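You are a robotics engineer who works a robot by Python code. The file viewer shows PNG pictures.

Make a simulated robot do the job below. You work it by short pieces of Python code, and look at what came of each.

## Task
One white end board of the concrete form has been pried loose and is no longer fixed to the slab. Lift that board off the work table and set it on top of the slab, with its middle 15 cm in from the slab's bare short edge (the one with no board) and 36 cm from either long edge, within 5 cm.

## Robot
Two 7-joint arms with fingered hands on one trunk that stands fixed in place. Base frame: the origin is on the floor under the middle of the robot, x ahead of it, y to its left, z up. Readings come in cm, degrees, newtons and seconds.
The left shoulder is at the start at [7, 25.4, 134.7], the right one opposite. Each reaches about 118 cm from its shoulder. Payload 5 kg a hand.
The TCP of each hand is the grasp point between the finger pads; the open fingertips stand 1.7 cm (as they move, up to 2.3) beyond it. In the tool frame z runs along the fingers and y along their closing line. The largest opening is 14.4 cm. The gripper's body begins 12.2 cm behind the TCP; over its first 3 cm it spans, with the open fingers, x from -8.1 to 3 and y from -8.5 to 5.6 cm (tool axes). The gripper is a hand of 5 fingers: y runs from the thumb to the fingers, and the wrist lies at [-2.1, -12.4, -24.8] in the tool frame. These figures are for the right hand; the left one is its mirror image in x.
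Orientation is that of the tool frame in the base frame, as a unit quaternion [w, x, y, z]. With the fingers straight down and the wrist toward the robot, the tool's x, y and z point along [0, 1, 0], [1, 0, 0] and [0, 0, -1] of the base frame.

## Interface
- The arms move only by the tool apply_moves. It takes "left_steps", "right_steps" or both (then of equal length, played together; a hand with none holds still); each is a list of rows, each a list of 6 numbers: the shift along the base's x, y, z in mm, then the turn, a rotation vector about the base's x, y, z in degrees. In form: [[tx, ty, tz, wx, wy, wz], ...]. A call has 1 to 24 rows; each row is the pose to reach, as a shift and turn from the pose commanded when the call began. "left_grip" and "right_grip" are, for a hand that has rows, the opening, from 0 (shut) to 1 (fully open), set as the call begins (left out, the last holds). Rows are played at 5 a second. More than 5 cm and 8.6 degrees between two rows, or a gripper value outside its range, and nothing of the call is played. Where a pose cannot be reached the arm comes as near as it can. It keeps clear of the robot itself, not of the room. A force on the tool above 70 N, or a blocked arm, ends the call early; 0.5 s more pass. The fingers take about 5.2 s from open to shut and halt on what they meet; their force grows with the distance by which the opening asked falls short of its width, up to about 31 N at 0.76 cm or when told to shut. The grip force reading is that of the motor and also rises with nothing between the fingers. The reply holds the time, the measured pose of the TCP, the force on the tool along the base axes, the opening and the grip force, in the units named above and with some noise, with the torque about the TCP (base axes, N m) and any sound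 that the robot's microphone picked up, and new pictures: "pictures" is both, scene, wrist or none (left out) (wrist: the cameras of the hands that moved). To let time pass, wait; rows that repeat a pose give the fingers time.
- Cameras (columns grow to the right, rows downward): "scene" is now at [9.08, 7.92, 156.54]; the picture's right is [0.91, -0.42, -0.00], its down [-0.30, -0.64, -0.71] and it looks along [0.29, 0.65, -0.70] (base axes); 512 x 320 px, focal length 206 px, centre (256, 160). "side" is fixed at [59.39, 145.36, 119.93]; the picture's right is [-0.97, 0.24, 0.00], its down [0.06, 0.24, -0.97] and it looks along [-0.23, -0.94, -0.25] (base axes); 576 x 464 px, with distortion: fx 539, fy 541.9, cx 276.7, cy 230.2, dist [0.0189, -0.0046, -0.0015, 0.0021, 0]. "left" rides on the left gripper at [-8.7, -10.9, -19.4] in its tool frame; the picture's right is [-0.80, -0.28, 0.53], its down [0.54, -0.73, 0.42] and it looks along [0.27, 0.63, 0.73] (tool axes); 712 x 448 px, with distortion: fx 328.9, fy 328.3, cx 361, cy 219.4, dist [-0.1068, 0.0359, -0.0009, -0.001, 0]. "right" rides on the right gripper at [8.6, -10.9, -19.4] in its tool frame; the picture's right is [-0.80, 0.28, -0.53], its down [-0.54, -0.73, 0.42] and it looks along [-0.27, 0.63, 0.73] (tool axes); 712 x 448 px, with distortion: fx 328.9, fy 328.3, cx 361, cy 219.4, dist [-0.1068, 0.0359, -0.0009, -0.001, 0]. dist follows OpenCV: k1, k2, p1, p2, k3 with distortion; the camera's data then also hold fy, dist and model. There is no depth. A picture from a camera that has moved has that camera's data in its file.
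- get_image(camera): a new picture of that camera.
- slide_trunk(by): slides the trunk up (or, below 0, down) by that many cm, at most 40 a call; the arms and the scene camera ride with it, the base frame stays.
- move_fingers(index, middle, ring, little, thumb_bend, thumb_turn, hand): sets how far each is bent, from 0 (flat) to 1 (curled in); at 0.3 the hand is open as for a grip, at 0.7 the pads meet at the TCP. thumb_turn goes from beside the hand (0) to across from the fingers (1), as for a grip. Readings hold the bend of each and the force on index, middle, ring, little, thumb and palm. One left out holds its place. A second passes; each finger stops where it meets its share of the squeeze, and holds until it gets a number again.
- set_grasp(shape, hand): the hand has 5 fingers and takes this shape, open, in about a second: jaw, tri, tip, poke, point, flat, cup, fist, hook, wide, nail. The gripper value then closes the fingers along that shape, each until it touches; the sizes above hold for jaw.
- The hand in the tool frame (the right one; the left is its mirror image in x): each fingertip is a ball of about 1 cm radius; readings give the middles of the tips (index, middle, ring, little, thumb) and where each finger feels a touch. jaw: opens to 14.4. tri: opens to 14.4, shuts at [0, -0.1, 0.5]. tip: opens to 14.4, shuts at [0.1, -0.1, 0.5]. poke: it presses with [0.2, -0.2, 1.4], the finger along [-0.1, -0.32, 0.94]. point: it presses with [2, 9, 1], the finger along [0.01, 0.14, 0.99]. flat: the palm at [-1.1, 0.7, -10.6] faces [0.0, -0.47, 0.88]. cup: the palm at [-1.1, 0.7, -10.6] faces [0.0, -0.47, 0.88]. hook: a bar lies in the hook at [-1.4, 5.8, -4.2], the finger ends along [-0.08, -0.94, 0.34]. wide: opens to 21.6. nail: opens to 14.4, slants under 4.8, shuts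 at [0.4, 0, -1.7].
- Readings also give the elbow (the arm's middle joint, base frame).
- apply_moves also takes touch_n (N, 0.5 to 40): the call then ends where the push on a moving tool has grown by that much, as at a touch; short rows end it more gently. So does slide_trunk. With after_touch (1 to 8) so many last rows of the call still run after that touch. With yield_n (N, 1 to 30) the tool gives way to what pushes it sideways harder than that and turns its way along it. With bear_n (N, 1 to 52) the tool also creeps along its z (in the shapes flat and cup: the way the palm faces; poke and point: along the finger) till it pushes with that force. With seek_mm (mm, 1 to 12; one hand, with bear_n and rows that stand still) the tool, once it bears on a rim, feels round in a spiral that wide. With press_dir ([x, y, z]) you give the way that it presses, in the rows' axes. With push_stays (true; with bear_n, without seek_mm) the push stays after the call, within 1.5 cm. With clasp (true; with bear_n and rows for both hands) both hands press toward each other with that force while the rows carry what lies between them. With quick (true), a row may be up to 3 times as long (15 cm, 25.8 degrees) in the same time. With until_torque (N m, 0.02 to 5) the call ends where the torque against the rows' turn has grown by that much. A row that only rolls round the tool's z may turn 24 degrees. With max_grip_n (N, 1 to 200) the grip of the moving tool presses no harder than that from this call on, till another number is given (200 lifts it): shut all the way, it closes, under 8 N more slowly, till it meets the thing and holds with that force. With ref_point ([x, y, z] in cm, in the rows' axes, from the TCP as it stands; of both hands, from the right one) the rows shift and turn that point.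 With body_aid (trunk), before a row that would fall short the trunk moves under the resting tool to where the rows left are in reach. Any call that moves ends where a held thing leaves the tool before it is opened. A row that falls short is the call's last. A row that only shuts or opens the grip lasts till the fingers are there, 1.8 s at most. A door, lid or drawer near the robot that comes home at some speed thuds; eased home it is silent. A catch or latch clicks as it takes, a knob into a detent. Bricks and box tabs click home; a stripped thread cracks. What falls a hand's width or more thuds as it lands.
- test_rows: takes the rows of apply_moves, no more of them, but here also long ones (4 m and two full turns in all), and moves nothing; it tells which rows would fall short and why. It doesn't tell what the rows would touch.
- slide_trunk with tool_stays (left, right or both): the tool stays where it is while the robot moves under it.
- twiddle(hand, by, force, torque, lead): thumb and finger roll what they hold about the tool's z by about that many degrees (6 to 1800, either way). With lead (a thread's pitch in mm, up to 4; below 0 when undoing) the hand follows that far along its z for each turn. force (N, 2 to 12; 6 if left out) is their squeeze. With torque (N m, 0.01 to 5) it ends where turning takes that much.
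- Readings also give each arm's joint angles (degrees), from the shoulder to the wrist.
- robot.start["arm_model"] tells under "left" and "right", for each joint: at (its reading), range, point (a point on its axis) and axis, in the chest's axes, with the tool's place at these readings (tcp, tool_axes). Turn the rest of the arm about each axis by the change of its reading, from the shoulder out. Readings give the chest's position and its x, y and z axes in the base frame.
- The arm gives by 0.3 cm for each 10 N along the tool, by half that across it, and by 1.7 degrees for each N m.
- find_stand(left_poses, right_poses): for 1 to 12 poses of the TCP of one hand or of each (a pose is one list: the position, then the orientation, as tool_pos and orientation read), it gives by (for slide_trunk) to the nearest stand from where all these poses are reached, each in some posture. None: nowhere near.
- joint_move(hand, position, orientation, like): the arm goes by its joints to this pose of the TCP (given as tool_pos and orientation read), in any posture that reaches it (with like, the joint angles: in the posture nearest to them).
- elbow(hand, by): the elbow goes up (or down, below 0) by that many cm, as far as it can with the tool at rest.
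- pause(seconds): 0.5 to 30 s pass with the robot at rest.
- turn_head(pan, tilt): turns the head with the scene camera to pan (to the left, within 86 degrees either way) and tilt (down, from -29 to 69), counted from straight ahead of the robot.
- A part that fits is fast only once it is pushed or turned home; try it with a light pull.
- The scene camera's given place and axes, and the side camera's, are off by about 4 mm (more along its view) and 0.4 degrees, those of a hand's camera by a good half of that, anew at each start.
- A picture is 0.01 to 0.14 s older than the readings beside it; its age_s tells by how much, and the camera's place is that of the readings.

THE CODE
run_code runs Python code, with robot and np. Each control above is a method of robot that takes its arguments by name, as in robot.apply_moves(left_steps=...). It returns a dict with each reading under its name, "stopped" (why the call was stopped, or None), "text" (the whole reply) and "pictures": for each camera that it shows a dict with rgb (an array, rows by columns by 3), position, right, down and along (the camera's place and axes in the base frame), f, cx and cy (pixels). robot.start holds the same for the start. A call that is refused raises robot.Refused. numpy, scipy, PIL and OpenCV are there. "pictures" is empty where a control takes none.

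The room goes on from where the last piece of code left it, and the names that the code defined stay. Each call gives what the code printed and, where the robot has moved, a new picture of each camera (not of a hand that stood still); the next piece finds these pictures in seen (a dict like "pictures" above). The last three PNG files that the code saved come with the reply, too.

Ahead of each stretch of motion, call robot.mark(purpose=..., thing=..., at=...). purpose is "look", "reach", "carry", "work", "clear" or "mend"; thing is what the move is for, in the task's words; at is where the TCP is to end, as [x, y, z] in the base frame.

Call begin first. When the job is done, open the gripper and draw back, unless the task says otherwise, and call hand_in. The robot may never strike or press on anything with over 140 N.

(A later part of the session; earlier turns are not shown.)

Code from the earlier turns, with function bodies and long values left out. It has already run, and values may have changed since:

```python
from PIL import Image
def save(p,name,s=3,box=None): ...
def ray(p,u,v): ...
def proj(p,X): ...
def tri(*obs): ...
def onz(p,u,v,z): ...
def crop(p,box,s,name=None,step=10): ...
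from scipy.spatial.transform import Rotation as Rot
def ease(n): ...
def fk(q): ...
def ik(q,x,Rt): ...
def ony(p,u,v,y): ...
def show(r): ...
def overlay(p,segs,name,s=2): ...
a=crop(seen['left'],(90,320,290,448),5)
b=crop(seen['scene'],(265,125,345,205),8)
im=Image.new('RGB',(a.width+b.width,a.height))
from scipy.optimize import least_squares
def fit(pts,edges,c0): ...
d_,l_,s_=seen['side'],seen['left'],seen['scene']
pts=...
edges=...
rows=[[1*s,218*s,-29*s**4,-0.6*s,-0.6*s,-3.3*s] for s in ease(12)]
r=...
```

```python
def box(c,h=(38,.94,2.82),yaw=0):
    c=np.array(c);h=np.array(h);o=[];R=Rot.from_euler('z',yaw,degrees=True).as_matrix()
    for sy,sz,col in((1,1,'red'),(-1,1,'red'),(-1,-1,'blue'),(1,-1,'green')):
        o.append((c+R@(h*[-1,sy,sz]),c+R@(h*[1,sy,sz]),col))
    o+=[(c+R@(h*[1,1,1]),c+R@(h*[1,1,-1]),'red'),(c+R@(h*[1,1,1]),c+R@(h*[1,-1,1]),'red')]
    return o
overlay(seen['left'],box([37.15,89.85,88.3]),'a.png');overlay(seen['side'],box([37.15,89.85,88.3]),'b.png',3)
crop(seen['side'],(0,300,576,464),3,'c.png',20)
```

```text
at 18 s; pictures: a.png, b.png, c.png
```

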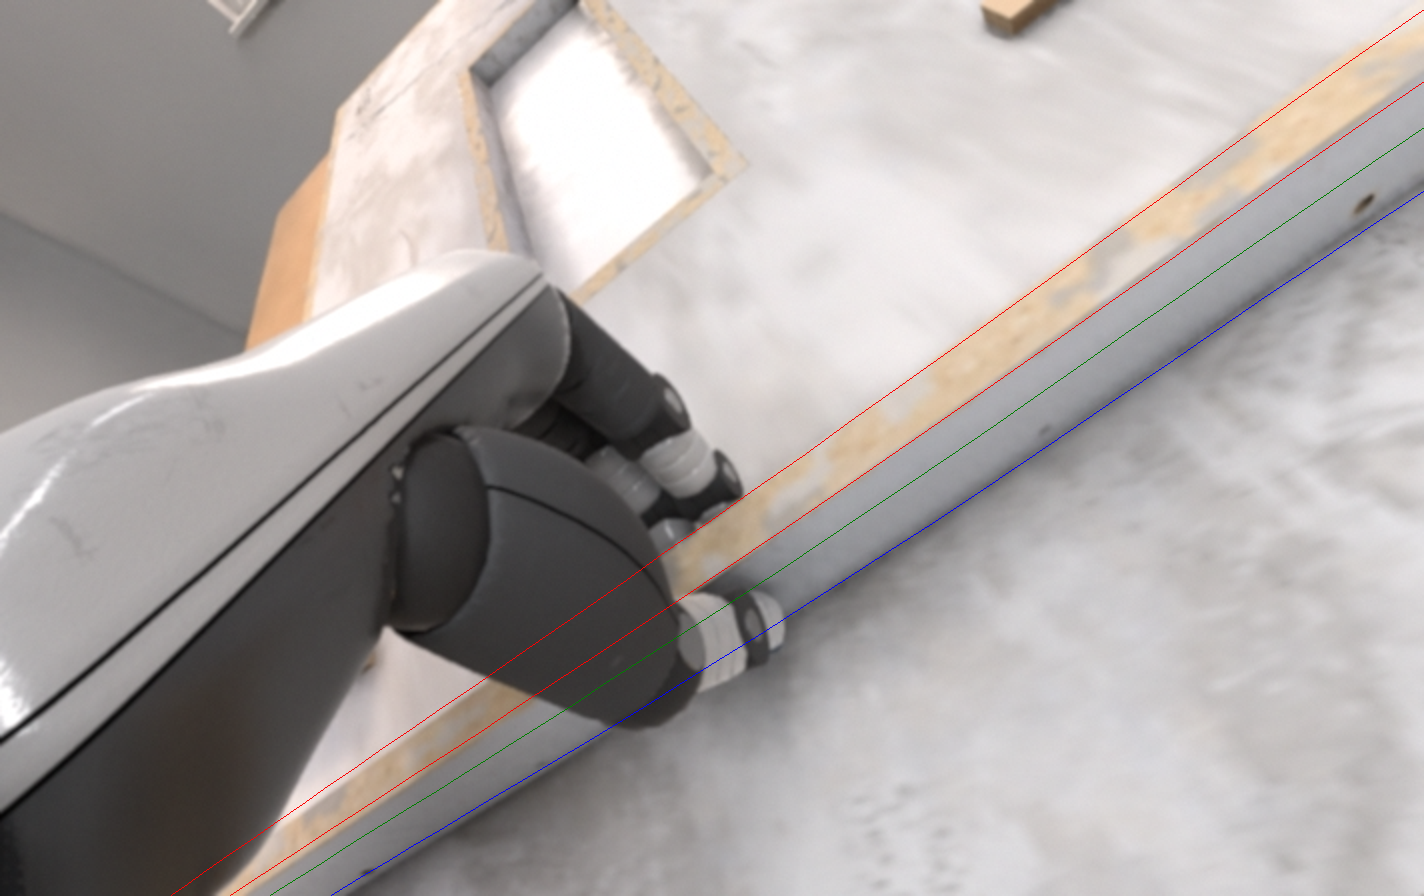

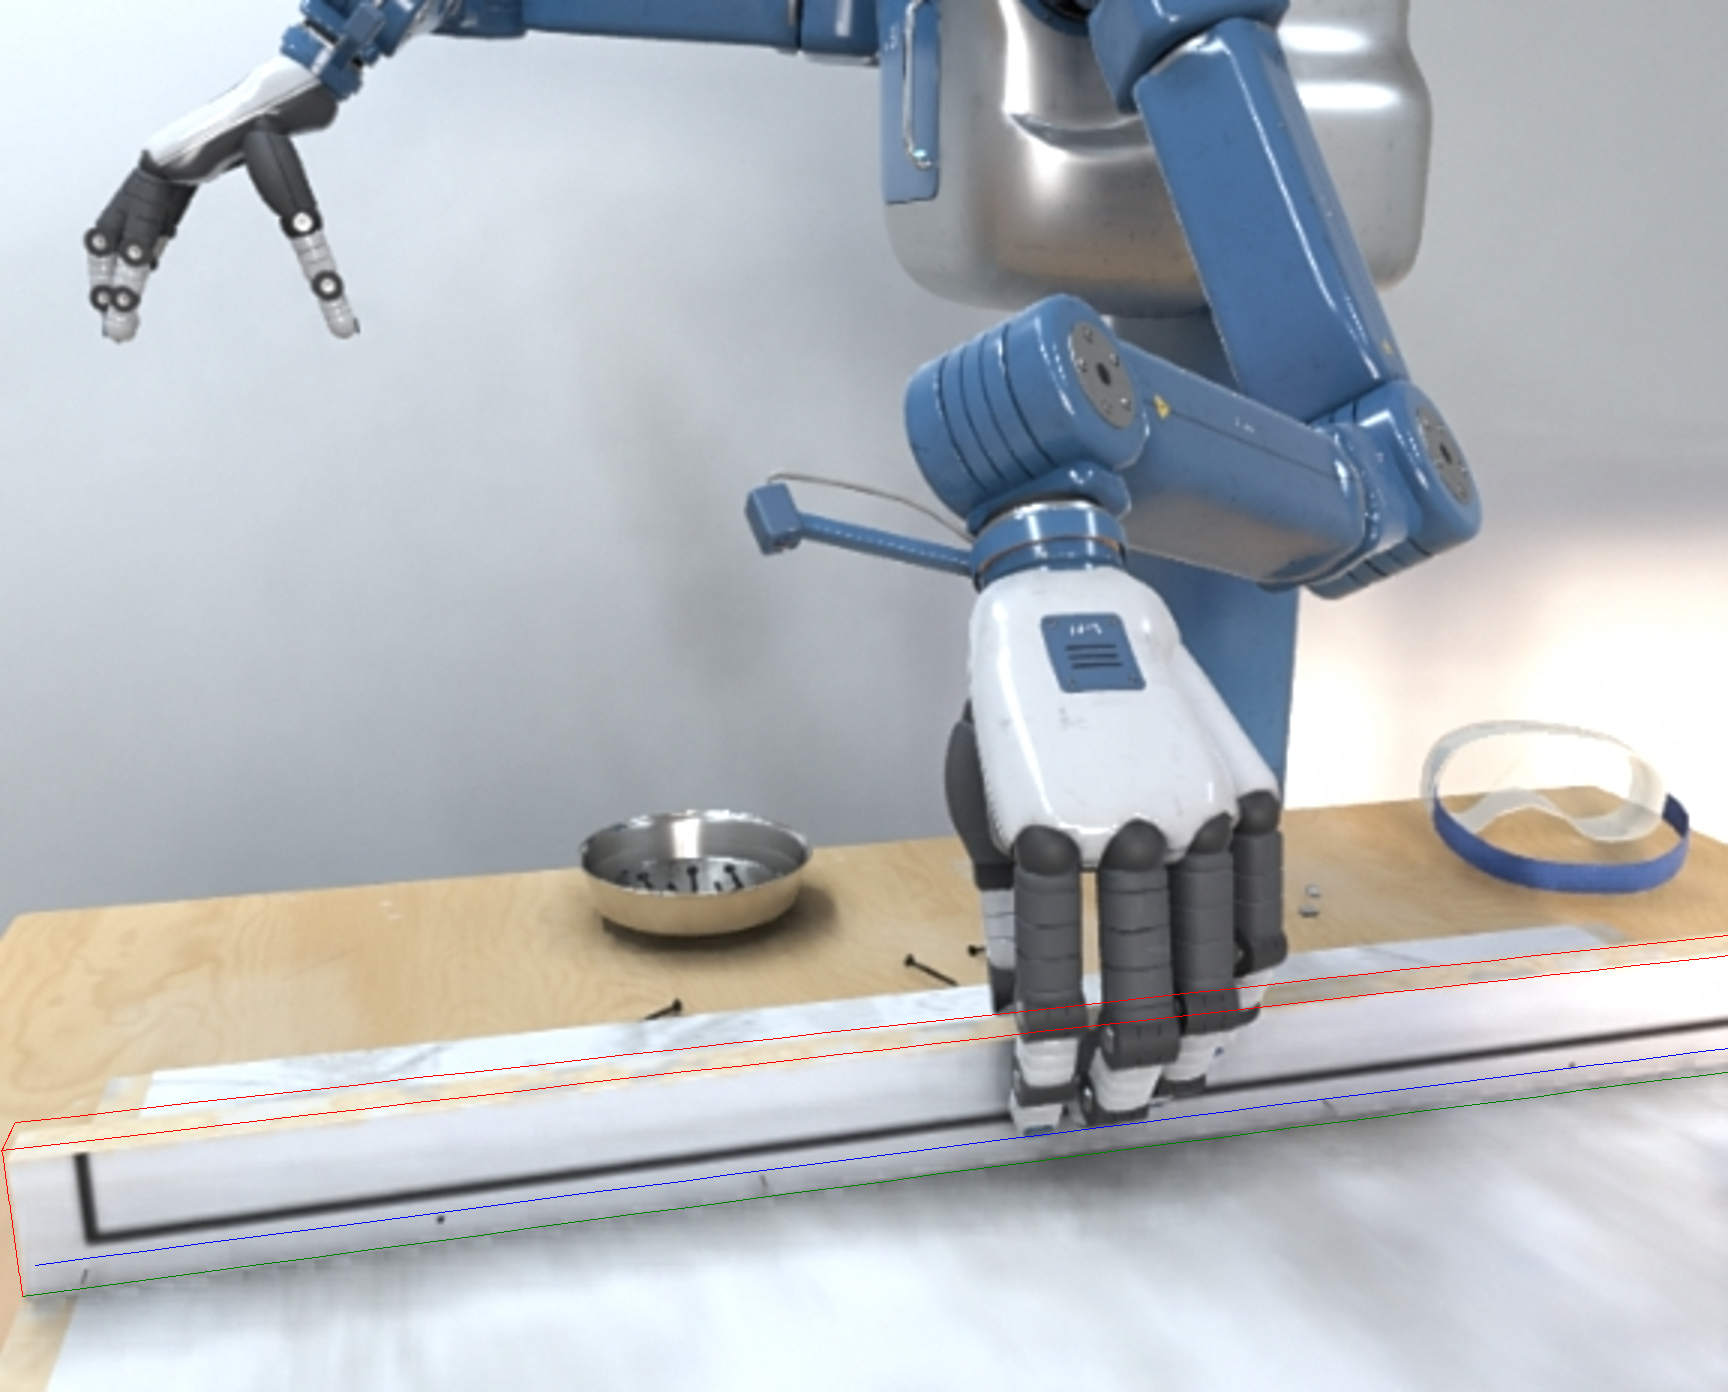

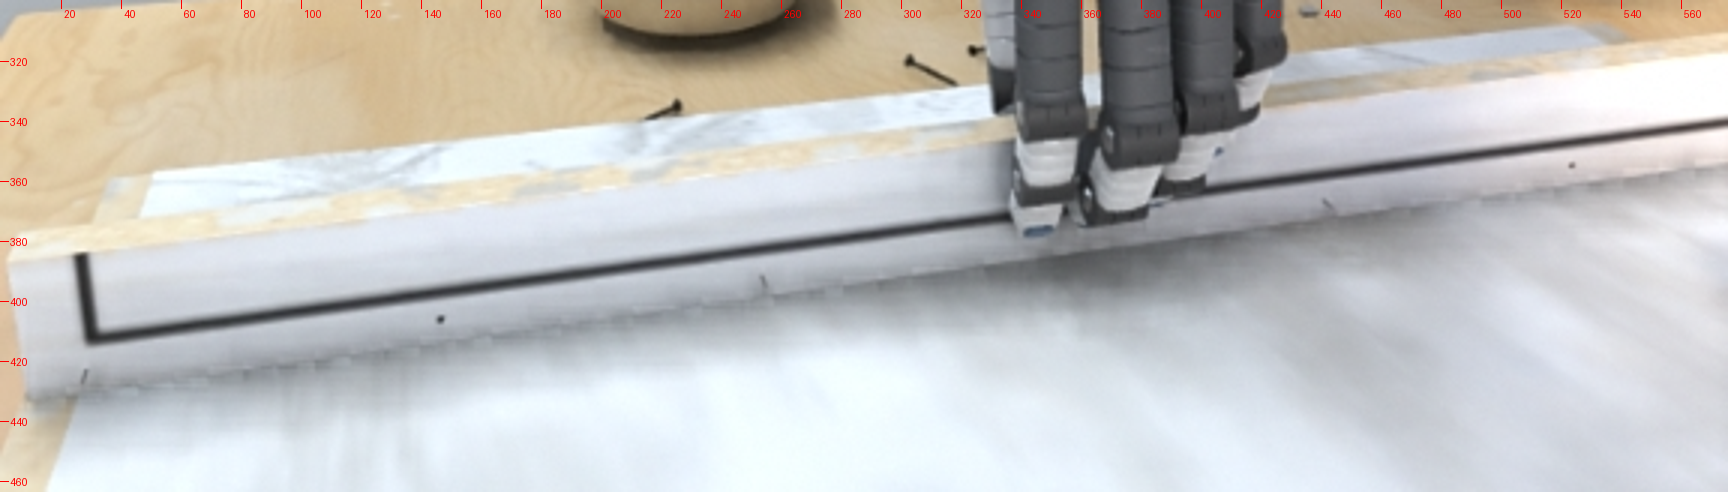

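```python
robot.mark(purpose='clear',thing='loose white end board',at=[37.2,81.7,105.7])
r=robot.apply_moves(left_steps=[[0]*6],left_grip=0.45);show(r)
if r['left_width']>5:
    r=robot.apply_moves(left_steps=[[0,-80*max(0,(s-.3)/.7)**2,170*s,0,0,0] for s in ease(9)],left_grip=1.0);show(r)
```

```text
stopped None
time 19.7
left_tool_pos [37.25, 89.73, 88.82]
left_orientation [0.003, 0.029, 1.0, -0.005]
left_wrist_force [-0.8, 0.4, 0.8]
left_wrist_torque [0.01, 0.01, -0.01]
left_width 6.47
left_grasp_force 0.1
left_finger forces [0.0, 0.1, 0.0, 0.0, 0.0, 0.0]
left_fingertips [[-0.85, 4.25, 0.53], [1.63, 4.24, 0.53], [3.94, 4.28, 0.0], [6.0, 4.56, -1.73], [-0.04, -4.41, 0.43]]
left_joint angles [-13.2, 30.0, 45.2, 95.0, 4.0, -80.6, 49.6]
left_elbow [0.49, 50.75, 105.63]
chest position [0.6, 0.25, 144.72]
stopped None
time 22.0
left_tool_pos [37.41, 81.77, 105.75]
left_orientation [0.003, 0.028, 1.0, -0.003]
left_wrist_force [0.0, -0.2, -0.4]
left_wrist_torque [-0.02, 0.0, 0.01]
left_width 13.79
left_grasp_force 0.2
left_finger forces [0.0, 0.0, 0.0, 0.0, 0.0, 0.0]
left_fingertips [[-0.73, 7.68, 0.58], [1.63, 8.21, 0.54], [3.91, 8.25, 0.05], [6.11, 8.0, -2.74], [-0.05, -8.29, 0.23]]
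left_joint angles [-12.7, 33.6, 48.1, 116.6, 6.8, -105.0, 49.5]
left_elbow [1.06, 53.46, 107.53]
chest position [0.62, 0.2, 144.75]
at 22 s; pictures: scene, left, side
```

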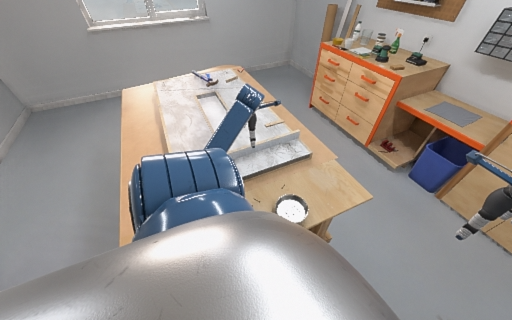

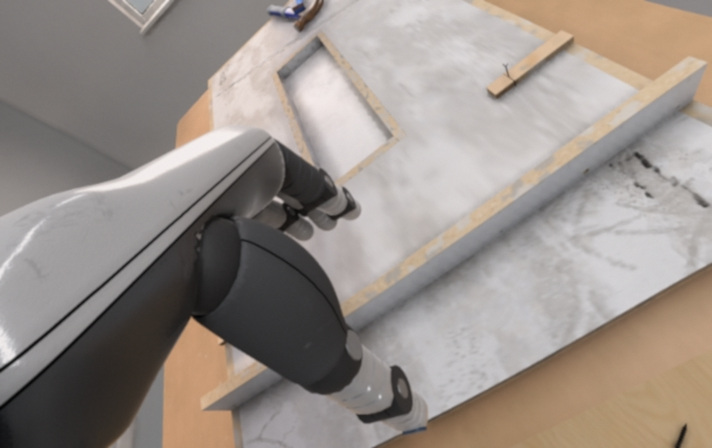

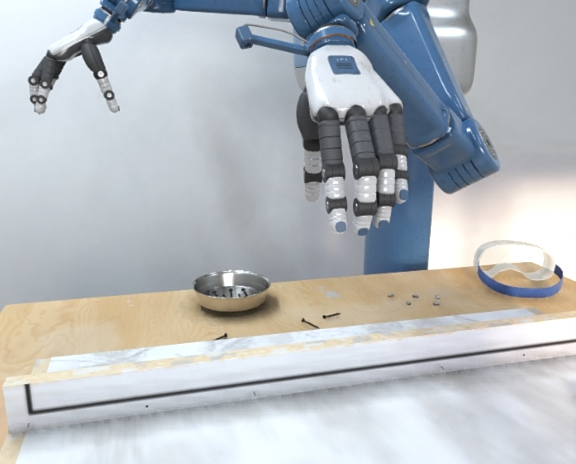

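```python
l_=seen['left']
ends=[onz(l_,*uv,91.15) for uv in ((690,57),(706,63),(201,398),(201,409))]
print(ends,np.mean(ends,0))
print('bare edge',onz(l_,711,264,85.55),onz(l_,440,415,85.55),'long edges',onz(l_,711,126,85.55),onz(l_,243,440,85.55))
overlay(l_,box([37.15,89.85,88.3])+[([1.1,74.8,85.6],[73.3,74.8,85.6],'green'),([1.1,74.8,85.6],[1.1,150,85.6],'green'),([73.3,74.8,85.6],[73.3,150,85.6],'green')],'a.png')
```

```text
[array([74.86, 91.  , 91.15]), array([74.82, 89.38, 91.15]), array([-0.69, 90.04, 91.15]), array([-0.82, 88.45, 91.15])] [37.0425 89.7175 91.15  ]
bare edge [62.14 74.73 85.55] [31.69 74.73 85.55] long edges [73.42 85.79 85.55] [ 1.08 83.13 85.55]
at 22 s; pictures: a.png
```

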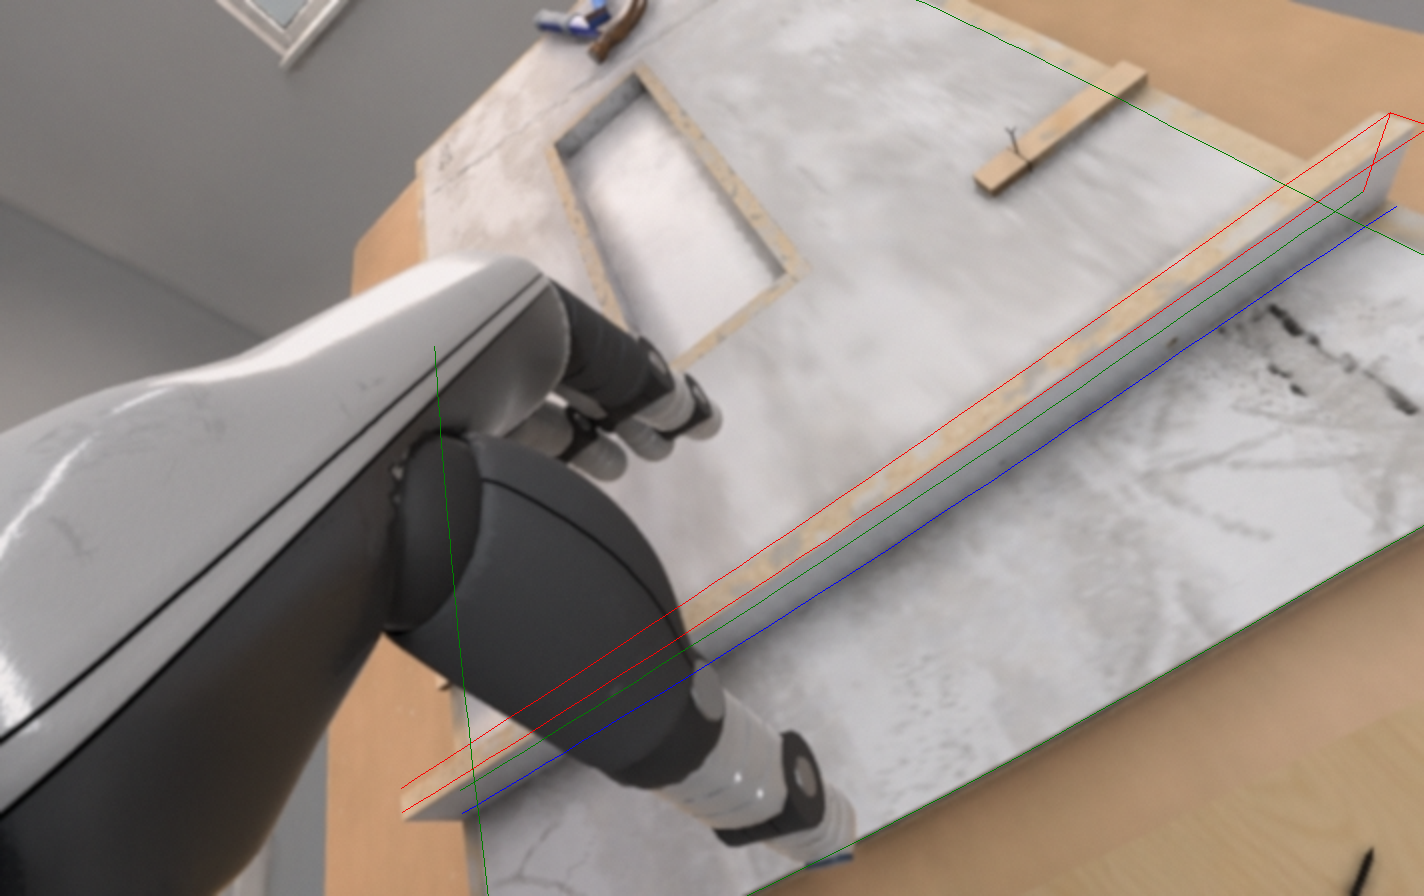

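Request:
hand_in()

```text
Handed in.
```

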